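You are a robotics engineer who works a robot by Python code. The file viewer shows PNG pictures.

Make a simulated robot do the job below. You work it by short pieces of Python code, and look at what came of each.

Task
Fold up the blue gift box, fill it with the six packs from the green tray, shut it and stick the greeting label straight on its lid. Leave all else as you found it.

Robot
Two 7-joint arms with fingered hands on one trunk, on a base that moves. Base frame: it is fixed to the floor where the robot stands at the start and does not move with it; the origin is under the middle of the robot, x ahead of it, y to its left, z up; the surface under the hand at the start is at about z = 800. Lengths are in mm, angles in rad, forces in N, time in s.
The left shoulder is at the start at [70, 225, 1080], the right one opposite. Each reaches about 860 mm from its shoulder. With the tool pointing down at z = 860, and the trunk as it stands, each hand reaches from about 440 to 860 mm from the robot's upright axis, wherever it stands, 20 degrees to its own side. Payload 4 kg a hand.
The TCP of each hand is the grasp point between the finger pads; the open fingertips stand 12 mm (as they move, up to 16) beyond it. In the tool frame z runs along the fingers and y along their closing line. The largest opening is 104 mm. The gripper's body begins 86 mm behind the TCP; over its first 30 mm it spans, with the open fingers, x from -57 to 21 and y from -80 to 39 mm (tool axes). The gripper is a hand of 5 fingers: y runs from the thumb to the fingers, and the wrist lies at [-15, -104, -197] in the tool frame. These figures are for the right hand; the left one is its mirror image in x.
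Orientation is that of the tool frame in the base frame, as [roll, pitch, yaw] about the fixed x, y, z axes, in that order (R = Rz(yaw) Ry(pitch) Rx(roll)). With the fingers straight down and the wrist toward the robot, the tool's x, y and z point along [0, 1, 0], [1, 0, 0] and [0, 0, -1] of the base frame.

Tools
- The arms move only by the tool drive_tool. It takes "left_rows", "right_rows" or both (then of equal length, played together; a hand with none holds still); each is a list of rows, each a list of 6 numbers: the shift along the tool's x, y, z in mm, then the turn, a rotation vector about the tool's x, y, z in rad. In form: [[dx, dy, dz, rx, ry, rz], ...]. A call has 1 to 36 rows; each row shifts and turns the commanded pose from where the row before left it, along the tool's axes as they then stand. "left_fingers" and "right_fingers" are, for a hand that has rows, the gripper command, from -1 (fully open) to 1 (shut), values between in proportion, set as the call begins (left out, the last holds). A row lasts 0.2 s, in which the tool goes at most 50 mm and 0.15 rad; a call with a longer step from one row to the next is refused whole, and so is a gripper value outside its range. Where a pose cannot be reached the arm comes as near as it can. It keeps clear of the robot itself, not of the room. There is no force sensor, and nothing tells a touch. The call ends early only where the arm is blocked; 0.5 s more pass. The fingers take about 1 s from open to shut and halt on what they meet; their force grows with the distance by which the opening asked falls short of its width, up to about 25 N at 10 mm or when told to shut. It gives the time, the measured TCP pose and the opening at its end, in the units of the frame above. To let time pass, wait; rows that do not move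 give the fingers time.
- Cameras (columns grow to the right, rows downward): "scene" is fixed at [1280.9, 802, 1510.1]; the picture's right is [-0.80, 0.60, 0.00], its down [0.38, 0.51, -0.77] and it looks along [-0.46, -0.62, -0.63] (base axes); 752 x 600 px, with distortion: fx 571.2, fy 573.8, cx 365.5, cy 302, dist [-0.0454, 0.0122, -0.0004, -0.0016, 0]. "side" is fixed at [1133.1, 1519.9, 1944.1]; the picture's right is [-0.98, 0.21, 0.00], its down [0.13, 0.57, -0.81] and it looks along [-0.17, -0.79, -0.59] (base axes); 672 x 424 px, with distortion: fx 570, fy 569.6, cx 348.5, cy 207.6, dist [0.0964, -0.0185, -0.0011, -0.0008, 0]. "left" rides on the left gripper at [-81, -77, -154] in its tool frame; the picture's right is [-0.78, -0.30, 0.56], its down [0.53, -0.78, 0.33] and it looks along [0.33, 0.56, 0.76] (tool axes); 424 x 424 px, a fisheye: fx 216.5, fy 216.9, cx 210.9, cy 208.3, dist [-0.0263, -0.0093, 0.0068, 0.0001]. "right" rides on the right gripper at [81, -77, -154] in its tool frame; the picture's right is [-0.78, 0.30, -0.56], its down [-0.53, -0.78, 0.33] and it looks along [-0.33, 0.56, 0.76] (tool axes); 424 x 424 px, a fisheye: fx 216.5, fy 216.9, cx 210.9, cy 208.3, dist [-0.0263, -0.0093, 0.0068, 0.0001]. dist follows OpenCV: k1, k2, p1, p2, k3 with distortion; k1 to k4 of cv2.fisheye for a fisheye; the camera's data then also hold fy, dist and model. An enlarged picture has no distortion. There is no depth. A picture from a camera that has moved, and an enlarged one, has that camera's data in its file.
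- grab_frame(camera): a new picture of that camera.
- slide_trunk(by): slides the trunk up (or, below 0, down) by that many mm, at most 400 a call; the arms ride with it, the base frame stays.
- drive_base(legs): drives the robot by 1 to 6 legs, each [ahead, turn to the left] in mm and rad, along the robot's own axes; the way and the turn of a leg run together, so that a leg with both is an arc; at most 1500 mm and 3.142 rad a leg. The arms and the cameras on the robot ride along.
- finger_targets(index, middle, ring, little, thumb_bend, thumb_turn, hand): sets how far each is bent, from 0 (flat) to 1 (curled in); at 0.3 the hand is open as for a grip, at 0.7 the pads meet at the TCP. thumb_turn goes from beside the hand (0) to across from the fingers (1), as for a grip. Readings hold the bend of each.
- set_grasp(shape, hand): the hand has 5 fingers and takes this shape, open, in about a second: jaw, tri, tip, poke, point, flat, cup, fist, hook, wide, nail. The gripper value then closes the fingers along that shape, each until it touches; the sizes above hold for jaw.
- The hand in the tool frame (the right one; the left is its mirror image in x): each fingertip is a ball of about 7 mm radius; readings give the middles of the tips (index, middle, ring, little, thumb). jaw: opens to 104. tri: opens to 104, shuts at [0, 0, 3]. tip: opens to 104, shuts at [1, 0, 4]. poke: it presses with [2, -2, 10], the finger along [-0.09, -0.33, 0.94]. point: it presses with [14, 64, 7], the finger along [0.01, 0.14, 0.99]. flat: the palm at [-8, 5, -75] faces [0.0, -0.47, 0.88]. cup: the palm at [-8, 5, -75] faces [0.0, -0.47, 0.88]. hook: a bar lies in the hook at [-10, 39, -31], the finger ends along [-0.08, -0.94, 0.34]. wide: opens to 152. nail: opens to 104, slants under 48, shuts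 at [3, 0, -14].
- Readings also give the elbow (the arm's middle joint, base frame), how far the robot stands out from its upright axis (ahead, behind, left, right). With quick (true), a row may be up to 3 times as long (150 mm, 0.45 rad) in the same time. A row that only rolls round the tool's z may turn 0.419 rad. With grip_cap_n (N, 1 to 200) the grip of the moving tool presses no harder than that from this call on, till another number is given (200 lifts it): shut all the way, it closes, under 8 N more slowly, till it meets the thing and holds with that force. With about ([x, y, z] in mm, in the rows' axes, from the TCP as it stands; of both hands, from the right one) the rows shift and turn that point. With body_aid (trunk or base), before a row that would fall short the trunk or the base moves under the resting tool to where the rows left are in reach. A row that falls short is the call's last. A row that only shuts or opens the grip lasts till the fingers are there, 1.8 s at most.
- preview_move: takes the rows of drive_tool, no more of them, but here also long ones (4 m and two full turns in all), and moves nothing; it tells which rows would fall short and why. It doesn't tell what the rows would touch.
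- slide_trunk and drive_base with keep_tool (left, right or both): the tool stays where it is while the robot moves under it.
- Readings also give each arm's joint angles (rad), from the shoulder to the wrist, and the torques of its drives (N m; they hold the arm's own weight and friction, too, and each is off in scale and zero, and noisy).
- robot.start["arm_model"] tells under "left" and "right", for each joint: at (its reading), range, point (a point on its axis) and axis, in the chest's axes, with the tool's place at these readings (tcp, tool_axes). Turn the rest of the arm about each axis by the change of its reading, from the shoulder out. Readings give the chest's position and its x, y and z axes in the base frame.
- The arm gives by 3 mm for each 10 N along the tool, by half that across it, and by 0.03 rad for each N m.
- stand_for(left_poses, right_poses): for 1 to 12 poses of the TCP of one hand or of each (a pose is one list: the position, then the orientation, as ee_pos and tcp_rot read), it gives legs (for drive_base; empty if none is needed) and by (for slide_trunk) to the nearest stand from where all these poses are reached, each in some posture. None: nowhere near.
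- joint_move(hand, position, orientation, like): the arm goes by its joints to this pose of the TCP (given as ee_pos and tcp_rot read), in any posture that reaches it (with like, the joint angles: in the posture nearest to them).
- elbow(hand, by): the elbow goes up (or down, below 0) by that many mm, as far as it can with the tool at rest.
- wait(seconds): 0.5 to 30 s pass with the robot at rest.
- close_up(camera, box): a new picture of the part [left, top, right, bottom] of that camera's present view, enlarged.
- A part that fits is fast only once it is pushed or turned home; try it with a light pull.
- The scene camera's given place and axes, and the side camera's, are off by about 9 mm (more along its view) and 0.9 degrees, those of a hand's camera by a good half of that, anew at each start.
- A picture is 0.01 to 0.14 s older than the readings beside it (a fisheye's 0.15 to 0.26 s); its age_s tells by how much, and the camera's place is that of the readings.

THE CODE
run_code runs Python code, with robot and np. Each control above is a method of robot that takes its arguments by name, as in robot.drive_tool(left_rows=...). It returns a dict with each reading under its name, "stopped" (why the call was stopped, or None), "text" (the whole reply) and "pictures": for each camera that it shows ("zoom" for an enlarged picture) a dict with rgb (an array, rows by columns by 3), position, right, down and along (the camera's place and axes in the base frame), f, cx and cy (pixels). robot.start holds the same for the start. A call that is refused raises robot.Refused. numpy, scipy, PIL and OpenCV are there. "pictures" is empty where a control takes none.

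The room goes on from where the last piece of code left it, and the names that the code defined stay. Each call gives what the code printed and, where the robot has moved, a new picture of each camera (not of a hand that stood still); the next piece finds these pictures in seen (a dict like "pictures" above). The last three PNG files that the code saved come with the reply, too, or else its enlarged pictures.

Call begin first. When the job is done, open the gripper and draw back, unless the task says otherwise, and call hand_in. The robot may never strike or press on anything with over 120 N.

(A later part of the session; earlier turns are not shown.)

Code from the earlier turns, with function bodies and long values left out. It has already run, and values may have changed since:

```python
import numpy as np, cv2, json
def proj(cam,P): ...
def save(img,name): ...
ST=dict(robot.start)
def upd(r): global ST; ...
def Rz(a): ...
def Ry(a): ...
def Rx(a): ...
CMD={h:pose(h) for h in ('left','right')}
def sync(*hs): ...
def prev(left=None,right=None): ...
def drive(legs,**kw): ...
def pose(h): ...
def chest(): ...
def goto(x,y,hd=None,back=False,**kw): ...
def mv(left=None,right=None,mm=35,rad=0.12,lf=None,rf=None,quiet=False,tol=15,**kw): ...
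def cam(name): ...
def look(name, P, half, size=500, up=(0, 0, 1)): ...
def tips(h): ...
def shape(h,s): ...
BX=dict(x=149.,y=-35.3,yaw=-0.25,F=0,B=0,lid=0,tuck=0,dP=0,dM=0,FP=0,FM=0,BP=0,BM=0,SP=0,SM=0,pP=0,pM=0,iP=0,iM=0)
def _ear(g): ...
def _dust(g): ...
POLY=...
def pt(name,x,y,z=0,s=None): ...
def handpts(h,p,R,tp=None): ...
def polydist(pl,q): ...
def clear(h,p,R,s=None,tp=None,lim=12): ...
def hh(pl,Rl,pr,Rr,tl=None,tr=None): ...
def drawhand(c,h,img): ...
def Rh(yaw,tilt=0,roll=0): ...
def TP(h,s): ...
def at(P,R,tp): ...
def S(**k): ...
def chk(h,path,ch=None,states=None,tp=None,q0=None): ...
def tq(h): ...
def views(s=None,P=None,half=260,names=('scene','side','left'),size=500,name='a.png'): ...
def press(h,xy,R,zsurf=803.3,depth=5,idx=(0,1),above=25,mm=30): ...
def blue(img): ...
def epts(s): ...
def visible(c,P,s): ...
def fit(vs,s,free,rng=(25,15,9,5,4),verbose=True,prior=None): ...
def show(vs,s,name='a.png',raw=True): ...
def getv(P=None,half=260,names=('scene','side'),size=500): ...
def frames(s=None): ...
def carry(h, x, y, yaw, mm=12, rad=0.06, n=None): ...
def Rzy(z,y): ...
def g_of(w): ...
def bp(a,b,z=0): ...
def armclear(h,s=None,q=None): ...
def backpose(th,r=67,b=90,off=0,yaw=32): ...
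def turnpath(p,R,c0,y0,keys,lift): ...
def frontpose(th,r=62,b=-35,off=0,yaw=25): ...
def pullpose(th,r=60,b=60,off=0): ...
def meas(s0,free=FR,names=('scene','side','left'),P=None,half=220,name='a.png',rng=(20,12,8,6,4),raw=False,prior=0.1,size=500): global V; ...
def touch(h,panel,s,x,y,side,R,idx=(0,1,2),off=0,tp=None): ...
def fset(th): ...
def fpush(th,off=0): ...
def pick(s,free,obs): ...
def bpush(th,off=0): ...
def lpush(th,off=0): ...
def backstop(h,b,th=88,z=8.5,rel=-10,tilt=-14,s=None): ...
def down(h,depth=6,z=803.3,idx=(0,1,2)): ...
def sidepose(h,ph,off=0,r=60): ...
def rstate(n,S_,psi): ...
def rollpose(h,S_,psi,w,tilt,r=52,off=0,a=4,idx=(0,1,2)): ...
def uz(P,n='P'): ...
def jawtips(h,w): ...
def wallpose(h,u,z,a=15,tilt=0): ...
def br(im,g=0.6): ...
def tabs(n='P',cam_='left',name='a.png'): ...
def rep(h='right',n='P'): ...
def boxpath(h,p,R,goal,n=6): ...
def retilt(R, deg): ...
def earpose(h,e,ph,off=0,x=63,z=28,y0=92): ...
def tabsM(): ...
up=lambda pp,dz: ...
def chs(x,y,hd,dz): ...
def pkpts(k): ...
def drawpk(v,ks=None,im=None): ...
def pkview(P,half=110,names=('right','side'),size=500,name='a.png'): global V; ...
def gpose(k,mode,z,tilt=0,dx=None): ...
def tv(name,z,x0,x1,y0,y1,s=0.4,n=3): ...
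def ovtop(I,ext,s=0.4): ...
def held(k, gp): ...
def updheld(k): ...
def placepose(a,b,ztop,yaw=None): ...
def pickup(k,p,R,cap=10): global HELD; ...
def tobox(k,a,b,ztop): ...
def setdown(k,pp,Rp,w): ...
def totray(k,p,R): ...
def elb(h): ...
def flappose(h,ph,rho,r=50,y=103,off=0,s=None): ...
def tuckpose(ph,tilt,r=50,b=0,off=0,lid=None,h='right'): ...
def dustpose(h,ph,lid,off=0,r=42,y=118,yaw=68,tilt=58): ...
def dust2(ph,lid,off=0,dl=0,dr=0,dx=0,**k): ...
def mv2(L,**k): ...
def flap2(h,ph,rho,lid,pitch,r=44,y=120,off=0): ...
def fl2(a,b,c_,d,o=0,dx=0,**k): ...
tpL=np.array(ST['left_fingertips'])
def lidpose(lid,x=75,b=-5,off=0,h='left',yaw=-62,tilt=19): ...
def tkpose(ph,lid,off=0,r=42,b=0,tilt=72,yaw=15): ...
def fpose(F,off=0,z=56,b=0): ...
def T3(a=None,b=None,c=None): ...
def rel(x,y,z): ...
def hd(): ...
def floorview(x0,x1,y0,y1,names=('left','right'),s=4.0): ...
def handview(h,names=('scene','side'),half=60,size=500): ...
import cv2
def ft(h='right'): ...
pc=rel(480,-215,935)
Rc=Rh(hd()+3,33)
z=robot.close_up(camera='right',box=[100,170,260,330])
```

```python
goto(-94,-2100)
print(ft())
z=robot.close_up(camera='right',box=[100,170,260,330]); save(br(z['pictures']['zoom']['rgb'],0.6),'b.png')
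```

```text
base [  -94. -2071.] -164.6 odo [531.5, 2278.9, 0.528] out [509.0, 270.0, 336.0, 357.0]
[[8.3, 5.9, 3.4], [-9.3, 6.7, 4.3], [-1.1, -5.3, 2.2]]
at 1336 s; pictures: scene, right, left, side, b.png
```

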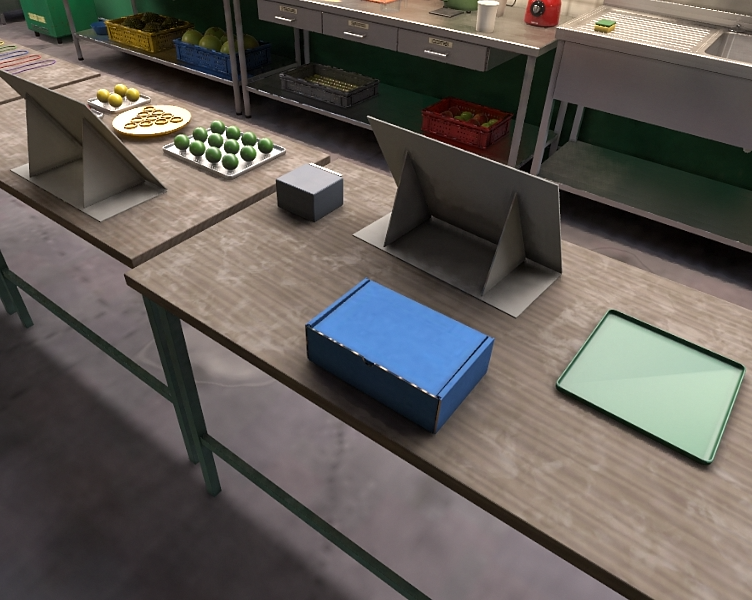

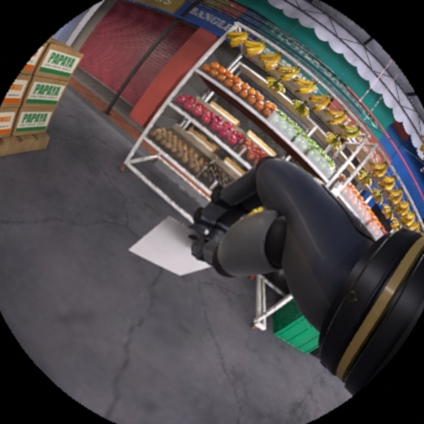

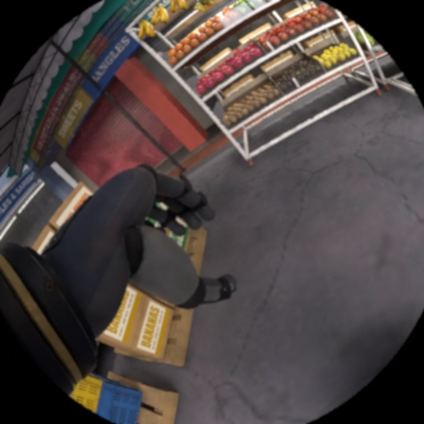

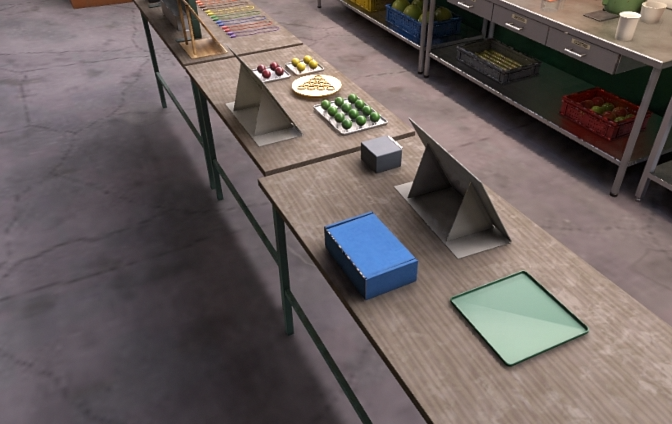

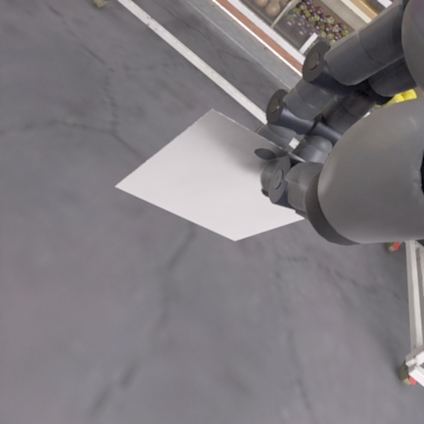

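```python
goto(-800,-1600)
goto(-850,50,0)
print(ft())
z=robot.close_up(camera='right',box=[100,170,260,330]); save(br(z['pictures']['zoom']['rgb'],0.6),'b.png')
```

```text
base [ -801. -1608.] 147.0 odo [1336.5, 2014.6, -0.321] out [509.0, 270.0, 336.0, 357.0]
base [-865.   25.] 0.0 odo [1809.9, 446.7, -2.885] out [509.0, 270.0, 335.0, 357.0]
[[7.9, 5.6, 4.2], [-9.0, 6.1, 4.6], [-0.6, -3.6, 3.0]]
at 1357 s; pictures: scene, right, left, side, b.png
```

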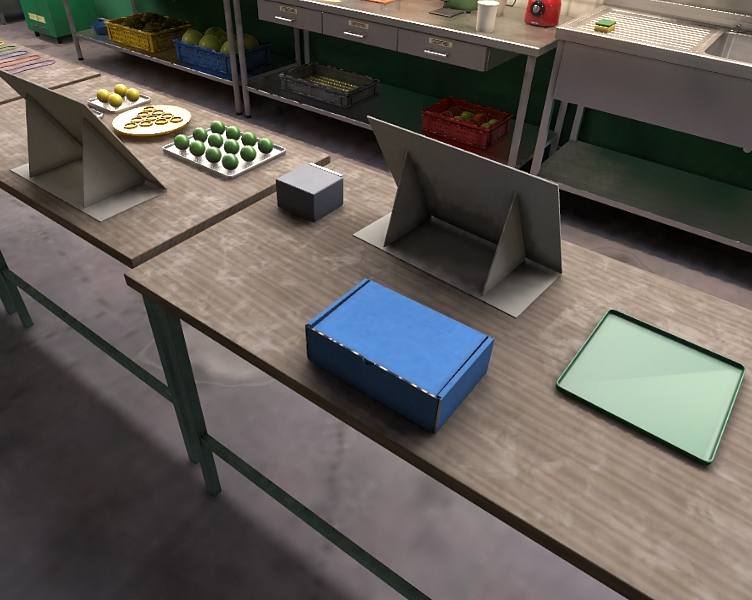

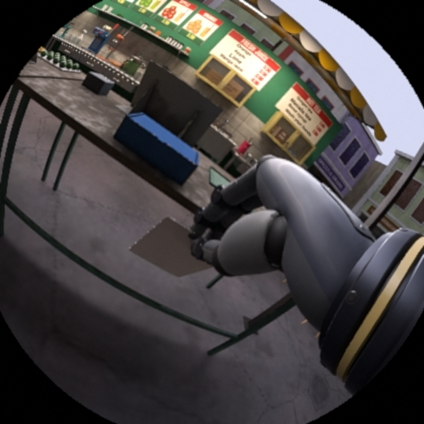

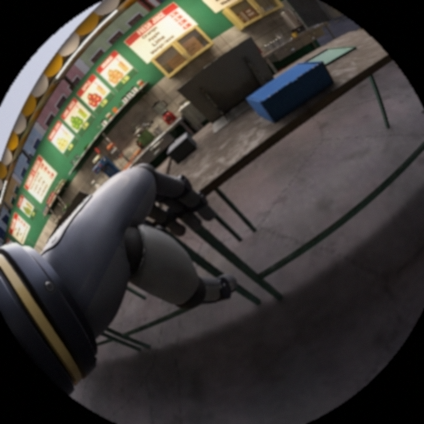

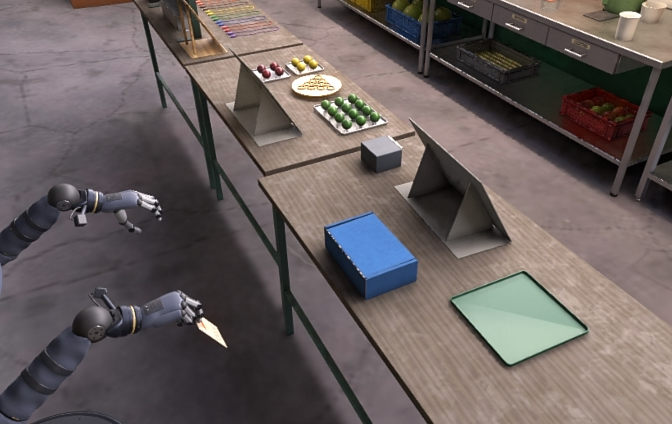

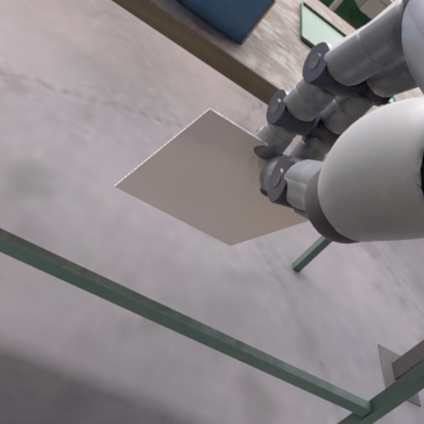

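```python
print(BX); print(tpL)
c,Rc_=chest(); print(c)
for bx in (-480,-440):
    ch=(np.array([bx,25,c[2]]),np.eye(3))
    chk('right',[(np.array([103,-99,920.]),Rh(0.5,69)),(np.array([30,-99,930.]),Rh(0.5,69))],ch=ch,q0=np.array(ST['right_joint angles']))
    for yaw,tl in ((-62,19),(-75,25)):
        chk('left',[(np.array([190,-99,892.]),Rh(yaw,tl))],ch=ch,q0=np.array(ST['left_joint angles']))
```

```text
{'x': 142.61971161645283, 'y': -79.54525517567892, 'yaw': -179.49808168745736, 'F': 88.30069368754909, 'B': 89.49709491060197, 'lid': 92.44856962662877, 'tuck': 90, 'dP': 90, 'dM': 90, 'FP': 90, 'FM': 90, 'BP': 90, 'BM': 90, 'SP': 90, 'SM': 90, 'pP': 90, 'pM': 90, 'iP': 90, 'iM': 90, 'z': 803.0, 'pitch': 0, 'roll': 0}
[[ -1.5  -0.9   2.5]
 [  8.6  -3.5 -47.2]
 [ 24.9  -6.9 -55.5]
 [ 36.9  -8.9 -61.6]
 [ -7.1  -2.8 -40.2]]
[-865.    24.9 1219.4]
0 p [103. -99. 920.] q [0.49, 0.61, -1.25, 1.73, -1.32, -1.16, 1.94] e 0 0 elb [-273. -373.  974.] {}
1 p [ 30. -99. 930.] q [0.34, 0.68, -1.24, 1.95, -1.39, -1.24, 1.84] e 0 0 elb [-316. -393.  968.] {}
0 p [190. -99. 892.] q [0.94, -0.06, -0.77, 0.86, 1.13, -0.81, -0.7] e 0 0 elb [-136.  218. 1038.] {'B': 'f1:12', 'lid': 'th:-7'}
0 p [190. -99. 892.] q [0.99, -0.15, -0.49, 0.58, 1.32, -0.98, -1.26] e 0 0 elb [-130.  190. 1055.] {'lid': 'th:-7'}
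0 p [103. -99. 920.] q [0.41, 0.65, -1.25, 1.84, -1.36, -1.21, 1.9] e 0 0 elb [-255. -384.  970.] {}
1 p [ 30. -99. 930.] q [0.27, 0.71, -1.28, 2.03, -1.45, -1.31, 1.82] e 0 0 elb [-295. -402.  968.] {}
0 p [190. -99. 892.] q [0.87, 0.05, -0.87, 1.12, 1.05, -0.8, -0.48] e 0 0 elb [-110.  252. 1016.] {'B': 'f1:12', 'lid': 'th:-7'}
0 p [190. -99. 892.] q [0.84, -0.03, -0.64, 0.94, 1.31, -0.96, -1.03] e 0 0 elb [-113.  227. 1013.] {'lid': 'th:-7'}
at 1357 s; pictures: none, as the robot has not moved
```

```python
shape('left','poke'); sync()
mv(right=[(rel(540,-124,990),Rh(0.5,69))],mm=12,rad=0.04)
print(ST['right_joint angles'])
drive([[410,0]])
print(pose('right')[0],pose('left')[0],ft())
```

```text
right at [-325.5  -98.1  988.8] err [-0.9 -0.  -1.2] [-0.1 -0.2 -0. ] open 0.0
[-0.014, 0.372, -0.6, 2.046, -1.426, -0.679, 1.543]
base [-454.   26.] 0.2 odo [1411.8, 346.0, -2.88] out [556.0, 270.0, 336.0, 408.0]
[ 84.2 -94.7 987.8] [  5.2 241.1 927.7] [[9.1, 5.2, 2.6], [-9.0, 6.1, 4.6], [-1.0, -4.0, 1.8]]
at 1366 s; pictures: scene, right, left, side
```

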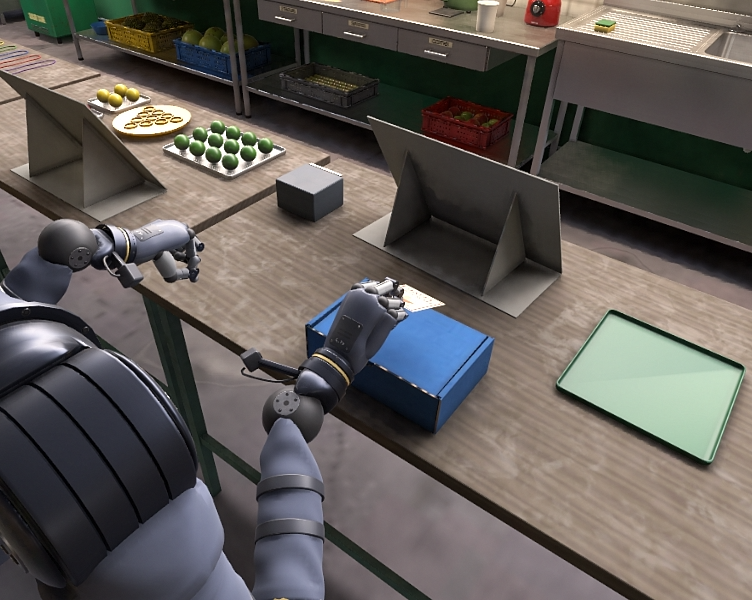

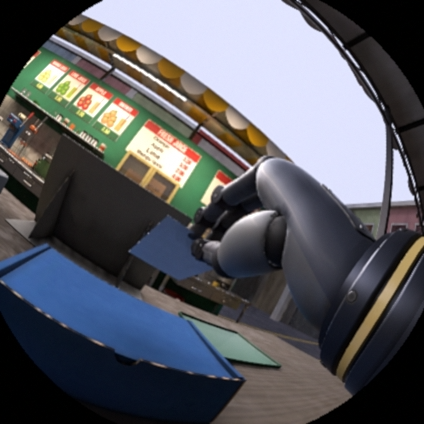

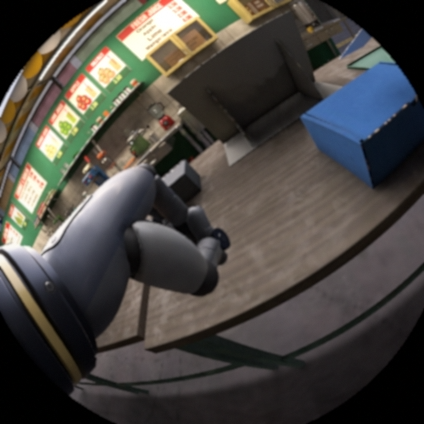

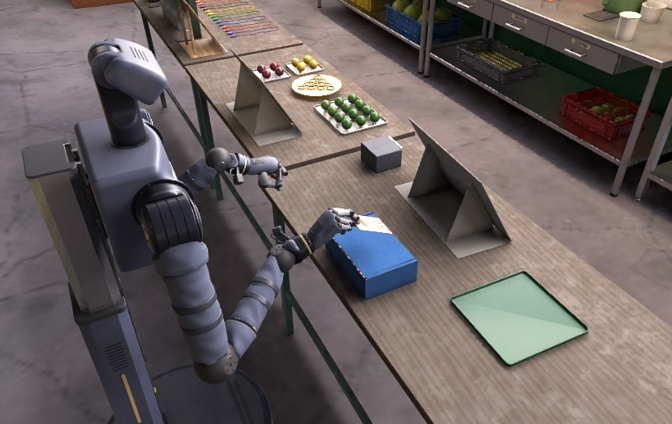

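```python
mv(right=[(np.array([103,-99,945.]),Rh(0.5,69))],mm=8)
P0=[150,-99,915]
A=look('scene',P0,95,600); B=look('side',P0,95,600); C=look('right',P0,95,600)
save(np.hstack([br(A['rgb'],0.9),br(B['rgb'],0.9),br(C['rgb'],0.6)]),'a.png')
```

```text
right at [103.1 -98.7 945.3] err [0.1 0.3 0.3] [-0.1 -0.3 -0. ] open 0.0
at 1368 s; pictures: scene, right, side, a.png
```

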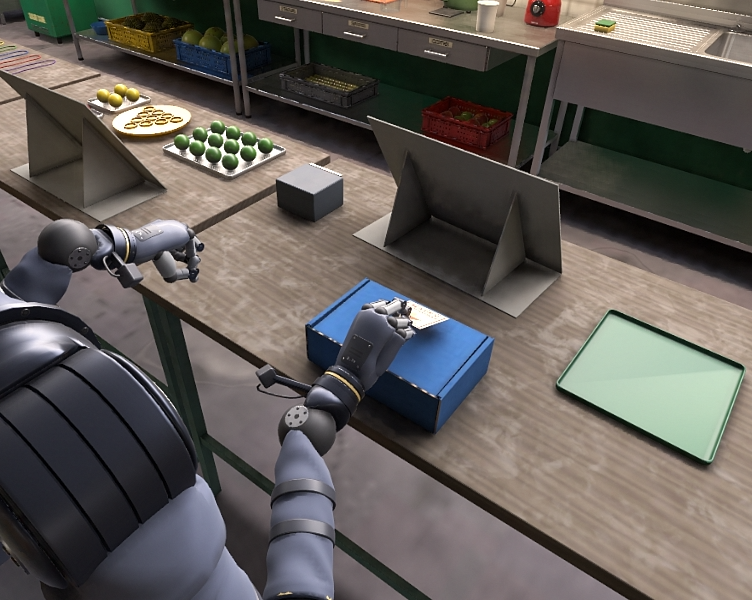

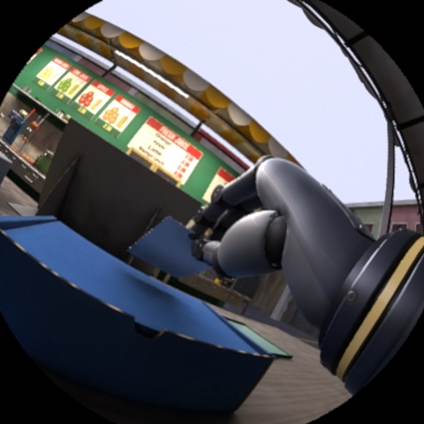

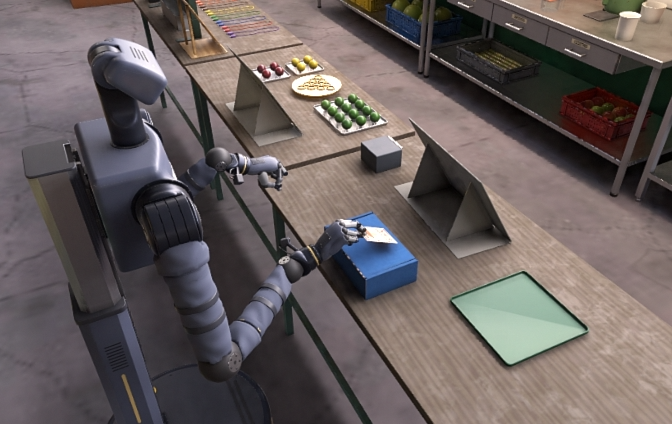

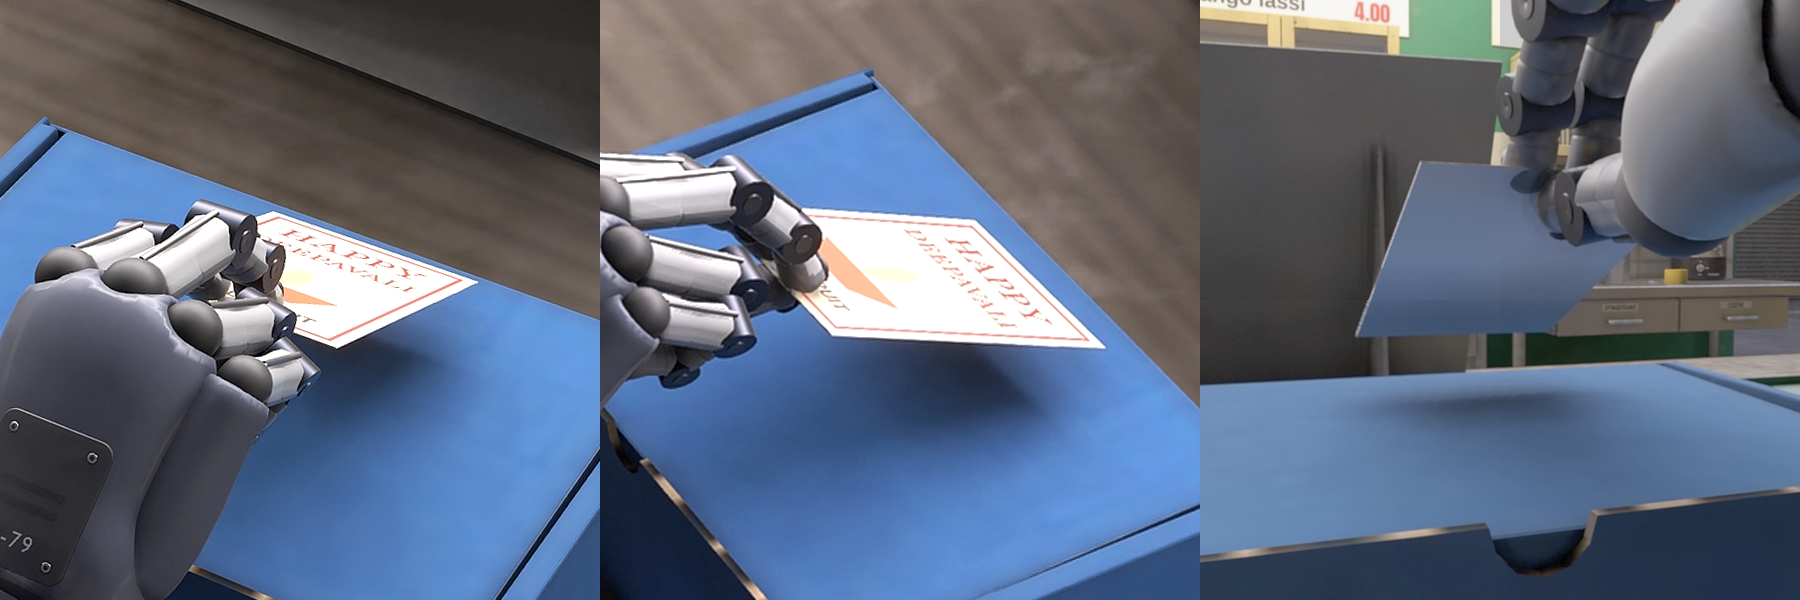

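```python
print('FL',T3((274,210),(976,220)),T3((274,210),(976,220),(1355,337)))
print('FR',T3((477,281),(1106,349)),T3((477,281),(1106,349),(1549,332)))
print('NR',T3((338,348),(832,336)))
print('lid corner',T3((65,131),(879,87)))
print('notch L', T3(None,(643,459),(1594,511)))
from scipy.optimize import least_squares
LW,LL=76.,114.
def labc(x):
    R=Rz(x[3])@Ry(x[4])@Rx(x[5]); return x[:3]+np.array([[LL/2,LW/2,0],[LL/2,-LW/2,0],[-LL/2,-LW/2,0],[-LL/2,LW/2,0]])@R.T
def labfit(obs,x0=None):
    def f(x):
        Pq=labc(x); return np.concatenate([w*(proj(v,Pq[[i]])[0]-np.array(u,float)) for v,i,u,w in obs])
    s=least_squares(f,np.array([150,-99,925,0,20,0.]) if x0 is None else x0); return s.x,np.round(f(s.x),1)
obs=[(A,0,(274,210),1),(A,1,(477,281),1),(A,2,(338,348),1),(B,0,(376,220),1),(B,1,(506,349),1),(B,2,(232,336),1)]
x,res=labfit(obs); print(x,res); print(labc(x)); print(proj(C,labc(x)))
print(POLY['lid'], [pt('lid',*q,0) for q in POLY['lid']])
print(tips('right'))
```

```text
FL (array([202.7, -58.3, 898.4]), array([0.1, 0.1])) (array([202.2, -58.8, 898.9]), array([0.3, 0.1, 0.2]))
FR (array([ 205.6, -134.1,  896.9]), array([0.2, 0.2])) (array([ 203.9, -135.7,  898.4]), array([1. , 0.4, 0.9]))
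NR (array([ 102.4, -139.5,  949.2]), array([0.1, 0.1]))
lid corner (array([224. ,  41.8, 879.8]), array([0.1, 0.1]))
notch L (array([ 61. , -90.2, 879.4]), array([1., 1.]))
[152.7 -98.7 923.6   2.4  26.5   1. ] [ 0.4  0.3  0.6  0.6 -0.7 -0.1 -0.3 -0.3 -0.5 -0.7  0.9  0.3]
[[ 202.4  -58.6  898.8]
 [ 205.  -134.5  897.5]
 [ 103.1 -138.9  948.4]
 [ 100.5  -62.9  949.6]]
[[153.7 337. ]
 [343.3 332.8]
 [493.9 183.9]
 [215.8 168.6]]
[(0, -119.0), (159.0, -119.0), (159.0, 119.0), (0, 119.0)] [array([ 225.8, -197.8,  881.5]), array([  66.9, -199.2,  876.1]), array([ 64.9,  38.8, 876.1]), array([223.8,  40.2, 881.5])]
[[ 107.8  -90.8  949.7]
 [ 109.7 -107.6  949.4]
 [  40.  -123.5  963.9]
 [  36.2 -135.9  966.1]
 [ 103.1  -99.7  939.8]]
at 1368 s; pictures: none, as the robot has not moved
```

```python
def labR(x): return Rz(x[3])@Ry(x[4])@Rx(x[5])
def hand_for(xnow,edge,yaw,pitch,roll=0):
    # hand pose that puts the label's far-edge middle at `edge` with the given angles
    p,R=CMD['right']; Rn=labR(xnow); e=xnow[:3]+Rn@[LL/2,0,0]
    D=Rz(yaw)@Ry(pitch)@Rx(roll)@Rn.T
    return np.asarray(edge,float)+D@(p-e), D@R
tg=hand_for(x,[201,-98.6,888],0.5,24); print(tg[0])
RP=Rh(-75,22); tl=np.array(ST['left_fingertips'])[0]; print(tl)
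def lp(P): return (np.asarray(P,float)-RP@tl,RP)
wl=[lp([120,120,975]),lp([195,-60,950])]
prev(left=wl+[lp([193,-99,892])])
mv(right=[tg],mm=4)
mv(left=wl,mm=25)
print(ST['left_joint angles'])
```

```text
[ 98.3 -97.7 930.4]
[ -5.5 -13.   -2. ]
every row is in reach
left fingertips at the last pose, as now bent (base frame): [[756.0, 300.0, 893.0], [748.0, 286.0, 938.0], [737.0, 273.0, 945.0], [728.0, 263.0, 949.0], [763.0, 309.0, 935.0]]
right at [ 98.3 -97.7 932.2] err [-0.  -0.   1.8] [ 0.1 -0.2 -0.1] open 0.0
left at [203.  -68.8 954.9] err [-0.6  2.2  1.9] [ 0.2 -0.2  0.1] open 0.0
[0.977, -0.03, -0.576, 0.913, 1.253, -1.101, -0.948]
at 1373 s; pictures: scene, right, left, side
```

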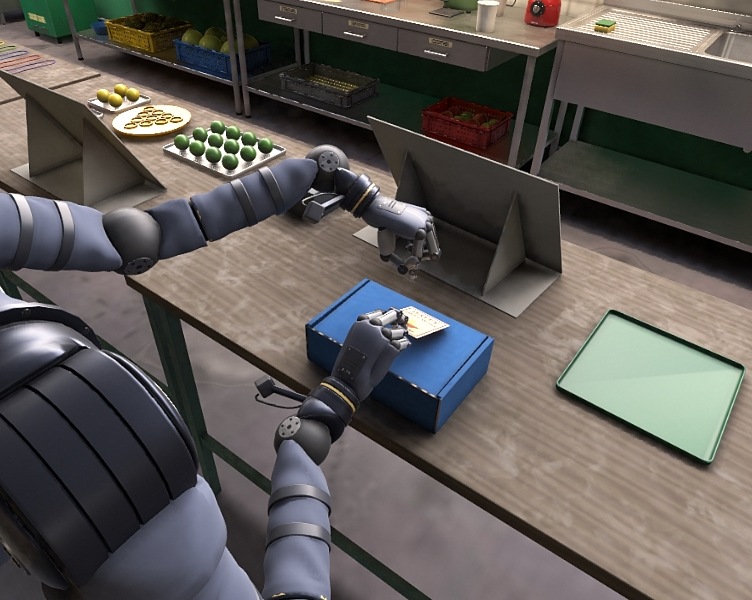

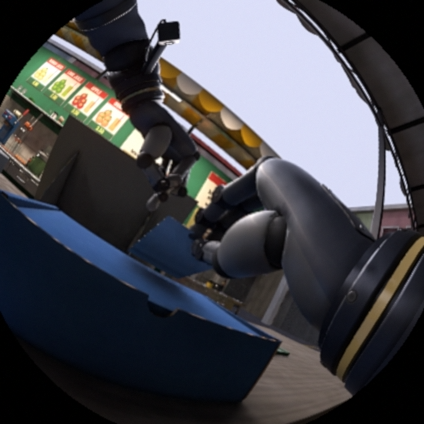

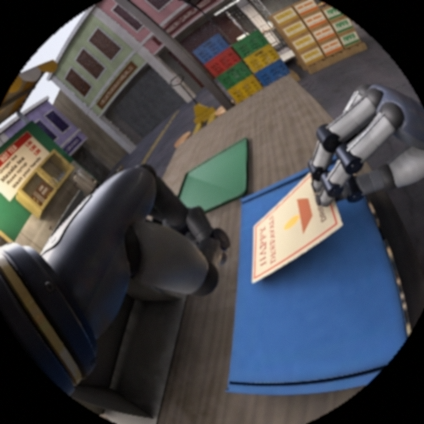

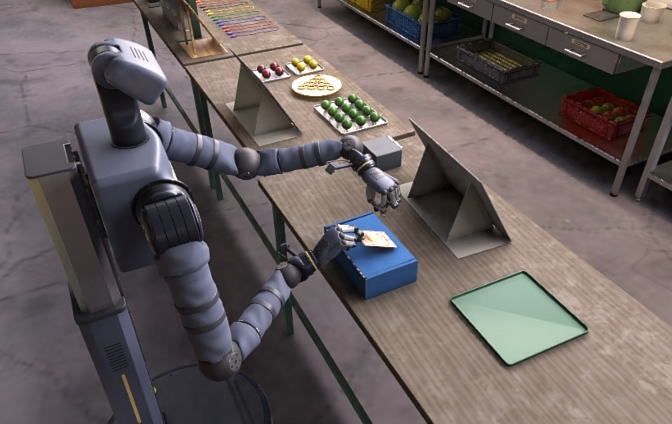

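```python
print(ST['left_fingertips'],ST['left_bend'],ST['left_shape'])
P0=[150,-99,905]
A=look('scene',P0,95,600); B=look('side',P0,95,600); C=look('left',P0,95,600)
save(np.hstack([br(A['rgb'],0.9),br(B['rgb'],0.9),br(C['rgb'],0.8)]),'a.png')
D=look('right',[150,-99,900],70,700)
save(np.hstack([handview('left',('scene',),60,700),br(D['rgb'],0.55)]),'b.png')
```

```text
[[-5.5, -13.0, -2.0], [8.8, -4.0, -47.3], [25.7, -7.5, -55.1], [36.9, -9.2, -61.2], [-16.5, 7.6, -38.9]] [0.75, 0.93, 0.95, 0.96, 1.0, 0.86] poke
at 1373 s; pictures: a.png, b.png
```

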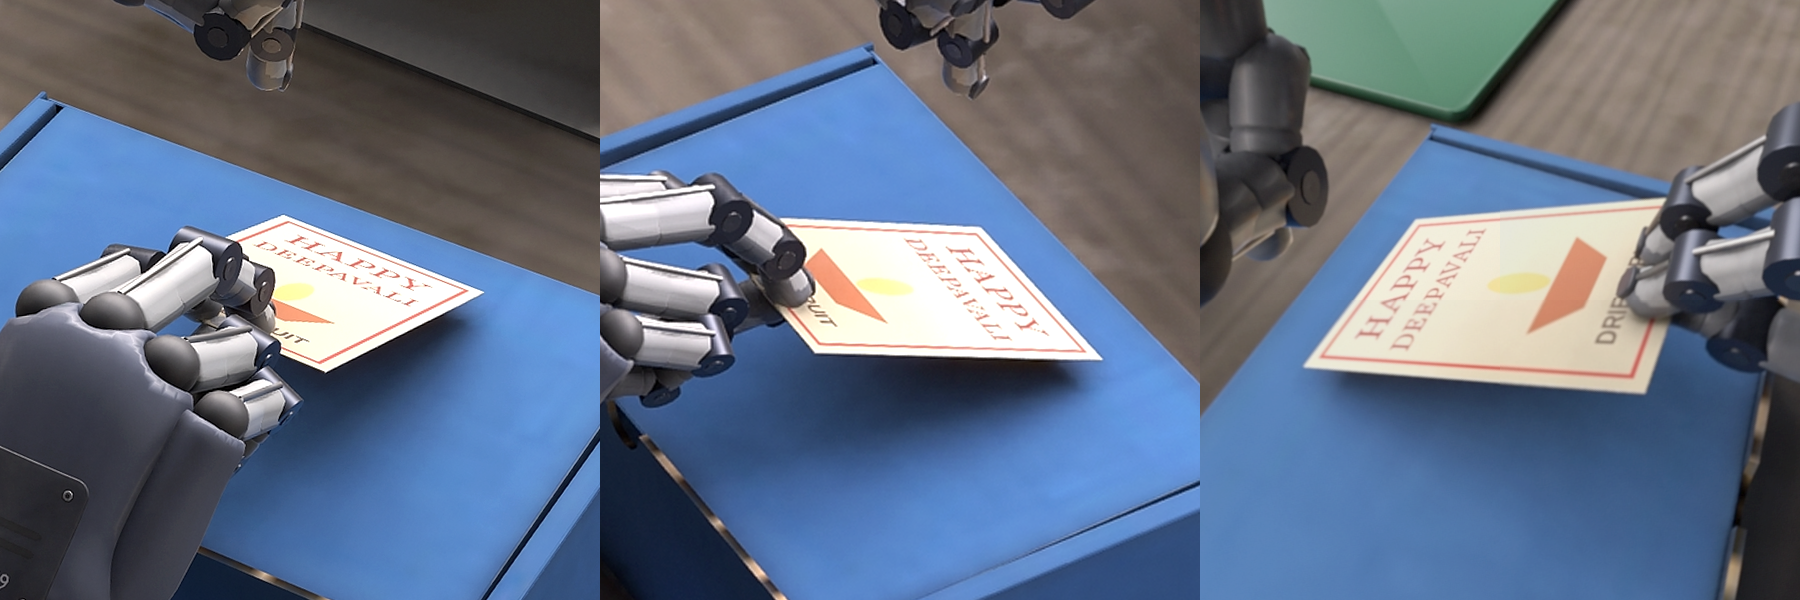

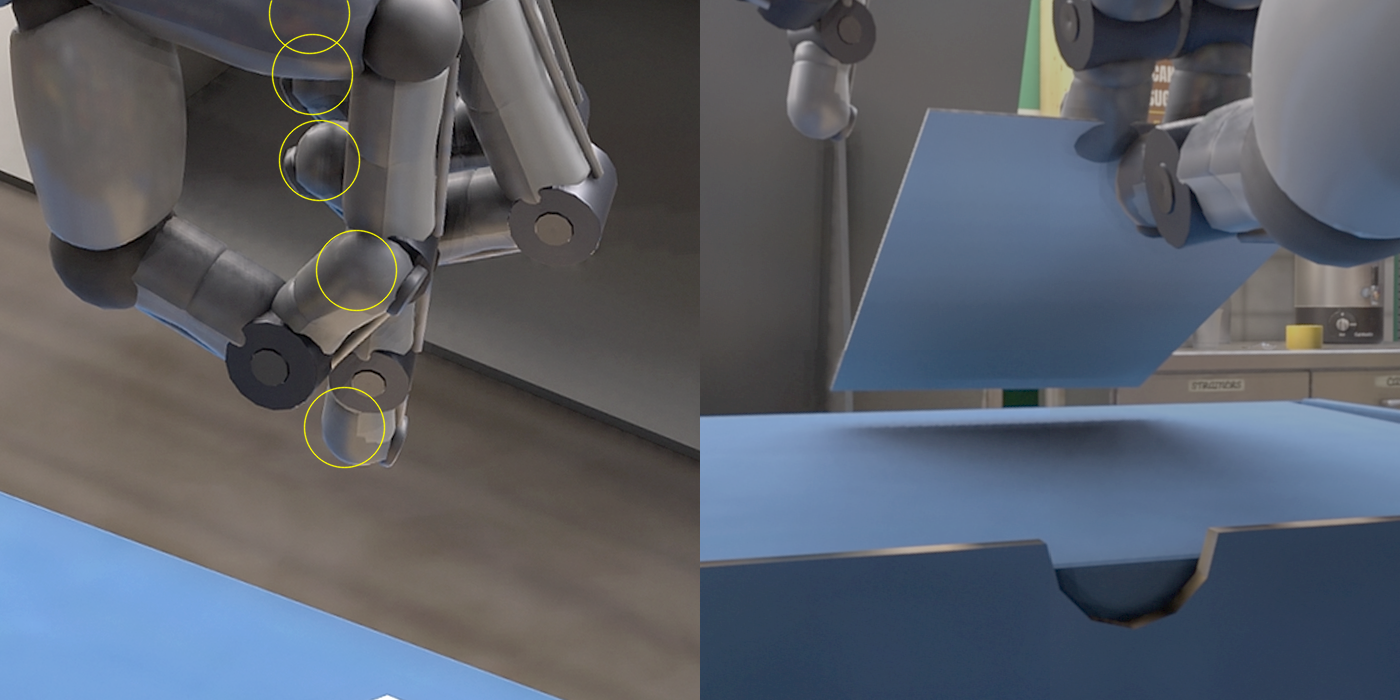

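```python
obs=[(A,0,(282,214),1),(A,1,(483,292),1),(A,2,(326,372),1),(B,0,(378,226),1),(B,1,(502,360),1),(B,2,(215,353),1)]
x,res=labfit(obs); print(x,res); print(labc(x)); print(proj(C,labc(x)))
mv(left=[lp([195,0,985])],mm=25)
shape('left','tip'); upd(robot.wait(seconds=0.5)); print(ST['left_fingertips'])
shape('left','poke'); upd(robot.wait(seconds=1)); print(ST['left_fingertips'],ST['left_bend'])
```

```text
[ 149.1 -100.6  911.6    0.1   24.3    1.1] [ 0.5  0.2 -0.6 -0.1  0.3 -0.3  0.8  0.3 -1.2 -0.6  0.2  0.5]
[[ 201.2  -62.5  888.8]
 [ 200.8 -138.5  887.5]
 [  96.9 -138.7  934.5]
 [  97.3  -62.7  935.8]]
[[109.1 365.5]
 [219.1 220.6]
 [514.9 195.1]
 [449.5 389.4]]
left at [202.3  -9.6 990. ] err [-1.4  1.3  2. ] [ 0.  -0.3  0.2] open 0.0
[[0.1, 59.3, 1.7], [8.8, -4.0, -47.3], [25.7, -7.5, -55.1], [36.9, -9.2, -61.2], [0.2, -60.2, 0.6]]
[[-1.6, -0.6, 2.5], [9.1, -2.9, -47.3], [26.0, -6.8, -55.2], [37.6, -9.3, -62.5], [-5.8, -3.1, -41.0]] [0.71, 0.93, 0.95, 0.96, 1.0, 1.0]
at 1378 s; pictures: scene, left, side
```

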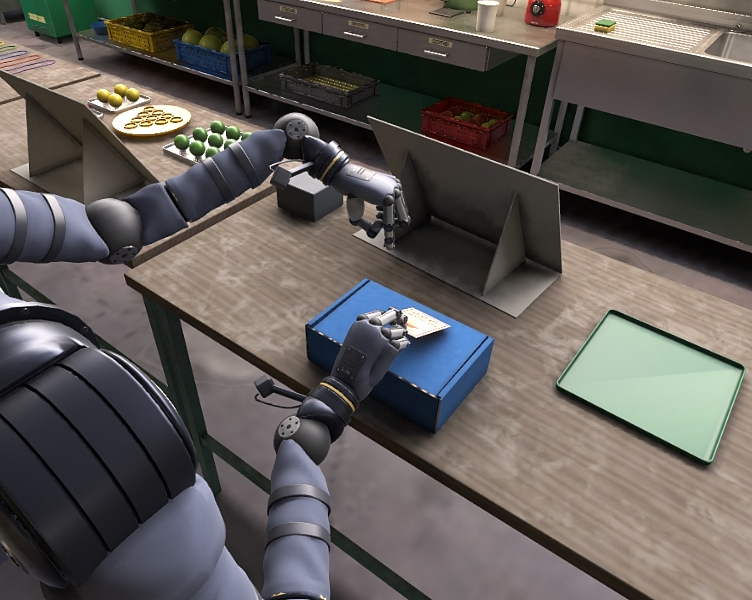

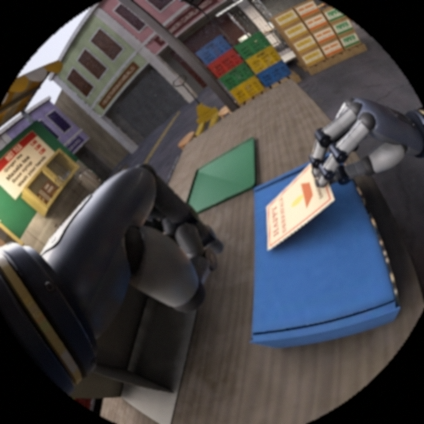

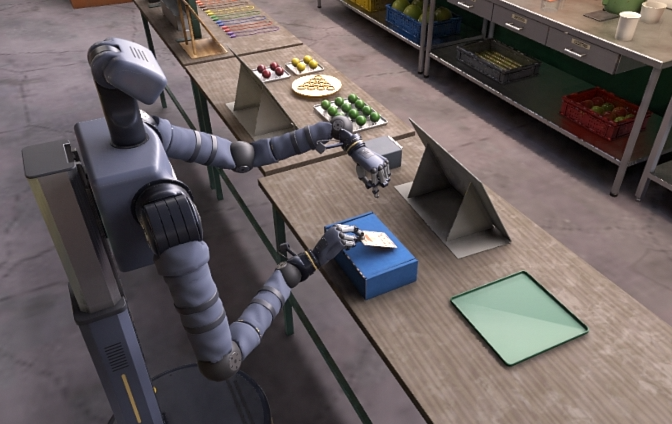

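```python
tl=np.array(ST['left_fingertips'])[0]
ims=[]
for n in ('scene','side'):
    im=np.ascontiguousarray(br(tv(n,879.5,40,250,-230,70,s=0.35,n=2),0.8))
    def px(P): return (int(round((70-P[1])/0.35*16)),int(round((250-P[0])/0.35*16)))
    Q=[pt('lid',*q,0) for q in POLY['lid']]
    for q in Q: cv2.circle(im,px(q),48,(255,255,0),1,cv2.LINE_AA,4)
    ims.append(im)
save(np.hstack(ims),'a.png')
```

```text
at 1378 s; pictures: a.png
```

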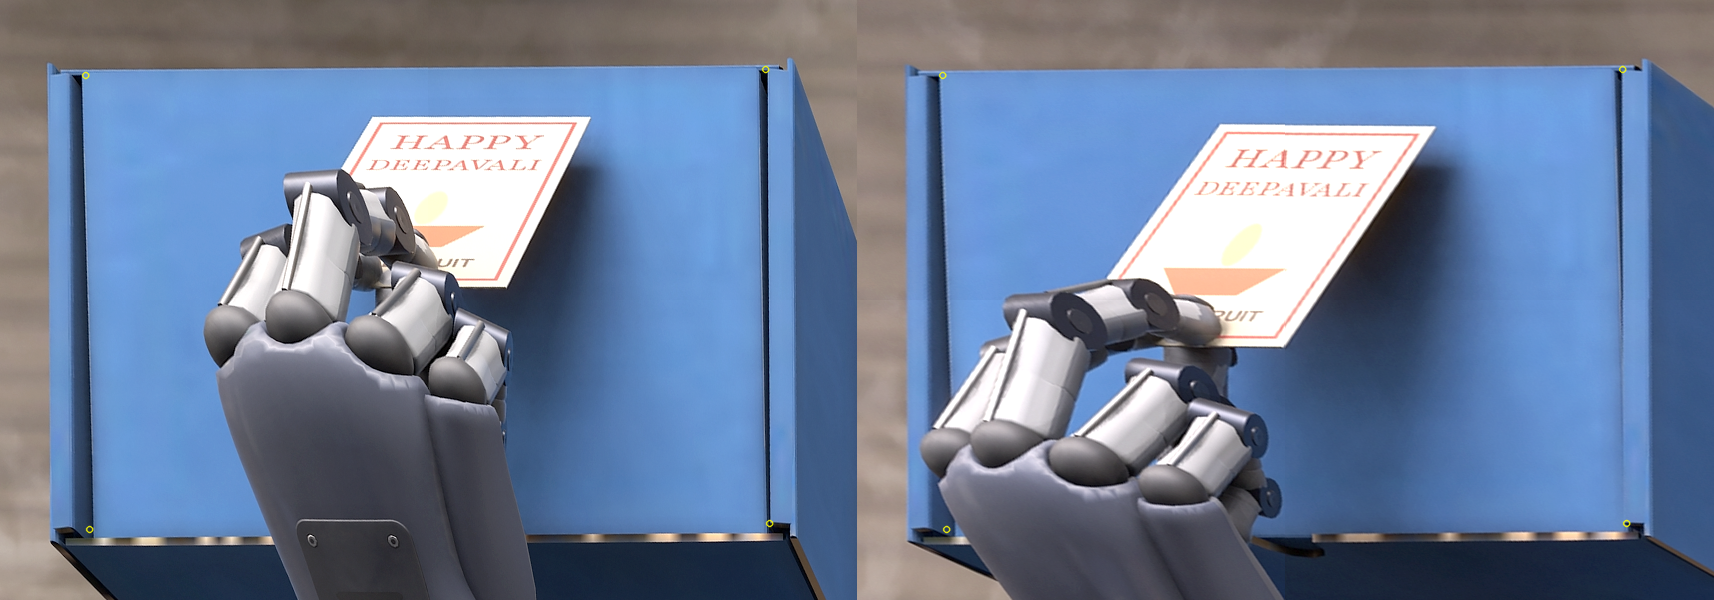

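```python
def labcorners(v,guess):
    # refine label edges against the blue lid, return (edge index, points)
    img=v['rgb'].astype(float); sc=img[...,0]-0.3*img[...,2]
    q=proj(v,guess); out=[]; cen=q.mean(0)
    for i in range(4):
        a,b=q[i],q[(i+1)%4]; t=(b-a)/np.linalg.norm(b-a); n=np.array([t[1],-t[0]])
        if n@((a+b)/2-cen)<0: n=-n
        for u in np.linspace(0.06,0.94,20):
            s=np.arange(-14,14.01,0.25); P=(a+(b-a)*u)[None]+s[:,None]*n
            pr=cv2.remap(img.astype(np.float32),P[:,0].astype(np.float32)[None],P[:,1].astype(np.float32)[None],cv2.INTER_LINEAR)[0]
            o=pr[-8:].mean(0)
            if not(o[2]>1.25*o[0] and o[2]>40): continue
            r=pr[:,0]; hi=r.max()
            if hi<170: continue
            th=(hi+o[0])/2; k=np.where(r>th)[0][-1]
            if k>=len(s)-9 or k<4: continue
            out.append((i,P[k]+0.25*n*(r[k]-th)/(r[k]-r[k+1])))
    return out
def labfit2(Vs,x0,name='a.png',flat=None):
    x=x0.copy()
    for it in range(3):
        E=[labcorners(v,labc(x)) for v in Vs]
        def f(x):
            r=[]
            for v,e in zip(Vs,E):
                q=proj(v,labc(x))
                for i,p in e:
                    a,b=q[i],q[(i+1)%4]; t=(b-a)/np.linalg.norm(b-a); r.append(t[0]*(p-a)[1]-t[1]*(p-a)[0])
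            return np.r_[r,0.02*(x-x0)]
        x=least_squares(f,x,loss='soft_l1').x
    ims=[]
    for v,e in zip(Vs,E):
        im=np.ascontiguousarray(br(v['rgb'],0.9))
        for i,p in e: cv2.circle(im,tuple(np.round(p).astype(int).tolist()),1,(255,0,0),-1)
        for p in proj(v,labc(x)): cv2.circle(im,tuple(np.round(p).astype(int).tolist()),4,(0,255,0),1)
        ims.append(im)
    save(np.hstack(ims),name); print('label',np.round(x,2).tolist(),'rms',np.sqrt(np.mean(f(x)**2)).round(2),[len(e) for e in E]); print(labc(x)); return x
def LV(half=95): return [look(n,[150,-99,900],half,700) for n in('scene','side')]
x=labfit2(LV(),x)
tg=hand_for(x,[200.3,-98.2,883.5],0.5,24.0); print(tg[0]-CMD['right'][0])
mv(right=[tg],mm=2)
xg=np.r_[np.array([200.3,-98.2,883.5])-Rz(0.5)@Ry(24)@[57,0,0],0.5,24,0]
x=labfit2(LV(),xg)
D=look('right',[150,-99,900],70,700); save(br(D['rgb'],0.55),'b.png')
```

```text
label [149.34, -100.9, 910.98, -1.93, 24.53, -1.07] rms 1.61 [41, 51]
[[ 202.1  -64.7  886.7]
 [ 200.2 -140.6  888. ]
 [  96.5 -137.1  935.3]
 [  98.5  -61.2  934. ]]
[-1.4  0.1 -4.8]
right at [ 96.3 -97.7 926.6] err [-0.6 -0.2  1. ] [0.  0.2 0.1] open 0.0
label [147.75, -98.72, 905.91, 1.42, 24.75, 0.34] rms 1.42 [55, 49]
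[[ 198.6  -59.4  882.3]
 [ 200.3 -135.4  881.8]
 [  96.8 -138.   929.6]
 [  95.1  -62.   930. ]]
at 1379 s; pictures: scene, right, side, a.png, b.png
```

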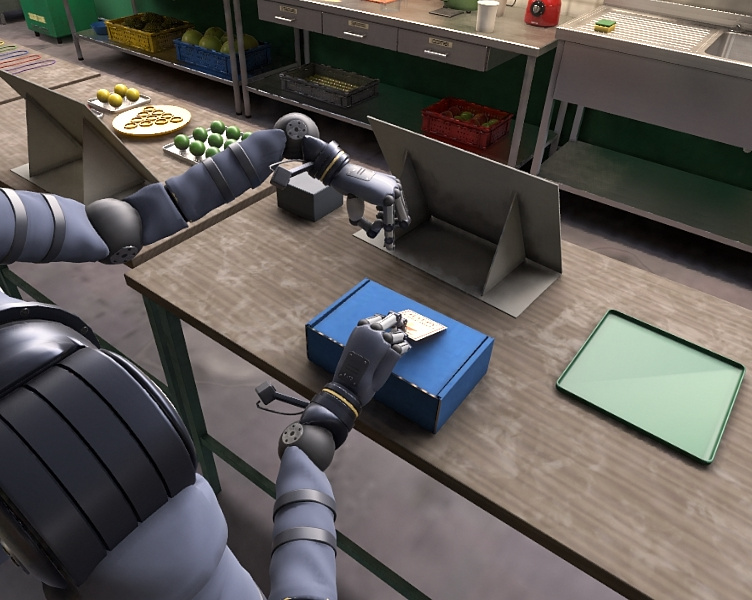

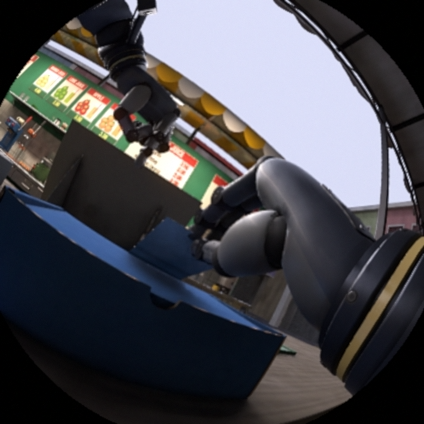

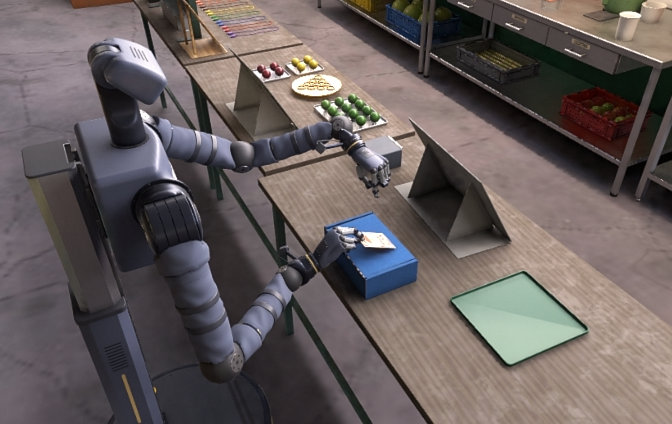

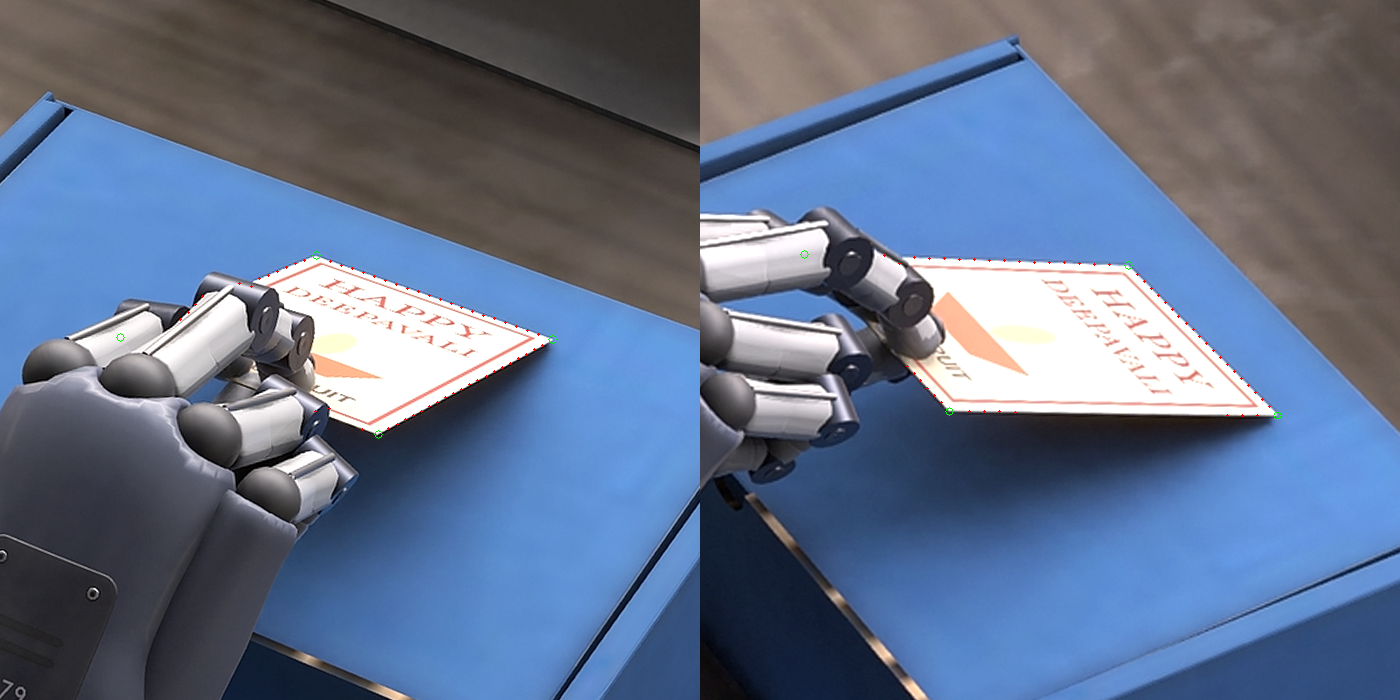

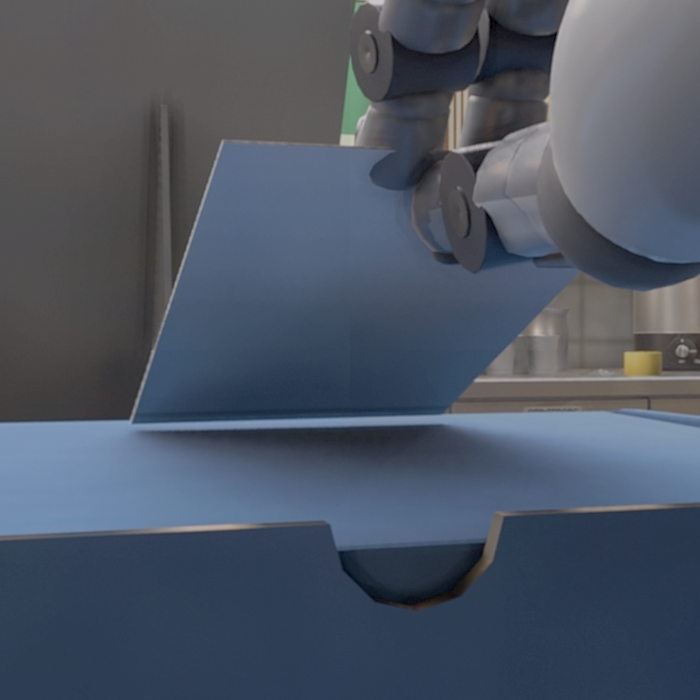

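```python
tg=hand_for(x,[200.3,-98.2,884],1.42,20.5,0.34); mv(right=[tg],mm=2,rad=0.02)
xg=np.r_[np.array([200.3,-98.2,884])-Rz(0.5)@Ry(20.5)@[57,0,0],0.5,20.5,0]
xs=[]
for i in range(5):
    upd(robot.wait(seconds=0.7)); xs.append(labfit2(LV(),xg))
print(np.mean(xs,0),np.std(xs,0))
D=look('right',[150,-99,900],70,700); save(br(D['rgb'],0.55),'b.png')
```

```text
right at [ 93.5 -97.2 921.7] err [-1.3  1.2  1.8] [-0.1 -0.1  0.1] open 0.0
label [147.1, -99.61, 905.84, 1.14, 20.16, 0.19] rms 0.82 [61, 50]
[[ 199.9  -60.6  886.3]
 [ 201.3 -136.5  886.1]
 [  94.3 -138.7  925.4]
 [  92.9  -62.7  925.6]]
label [147.07, -99.59, 905.77, 1.14, 20.17, 0.19] rms 1.36 [60, 51]
[[ 199.8  -60.5  886.2]
 [ 201.3 -136.5  886. ]
 [  94.3 -138.6  925.3]
 [  92.9  -62.7  925.6]]
label [147.08, -99.58, 905.75, 1.16, 20.17, 0.19] rms 0.82 [60, 50]
[[ 199.9  -60.5  886.2]
 [ 201.3 -136.5  886. ]
 [  94.3 -138.7  925.3]
 [  92.9  -62.7  925.5]]
label [147.09, -99.6, 905.75, 1.16, 20.17, 0.19] rms 0.82 [60, 50]
[[ 199.9  -60.5  886.2]
 [ 201.3 -136.5  886. ]
 [  94.3 -138.7  925.3]
 [  92.9  -62.7  925.5]]
label [147.07, -99.61, 905.77, 1.14, 20.18, 0.19] rms 1.34 [60, 52]
[[ 199.9  -60.6  886.2]
 [ 201.3 -136.5  886. ]
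 [  94.3 -138.7  925.3]
 [  92.9  -62.7  925.6]]
[147.1 -99.6 905.8   1.1  20.2   0.2] [0. 0. 0. 0. 0. 0.]
at 1384 s; pictures: scene, right, side, a.png, b.png
```

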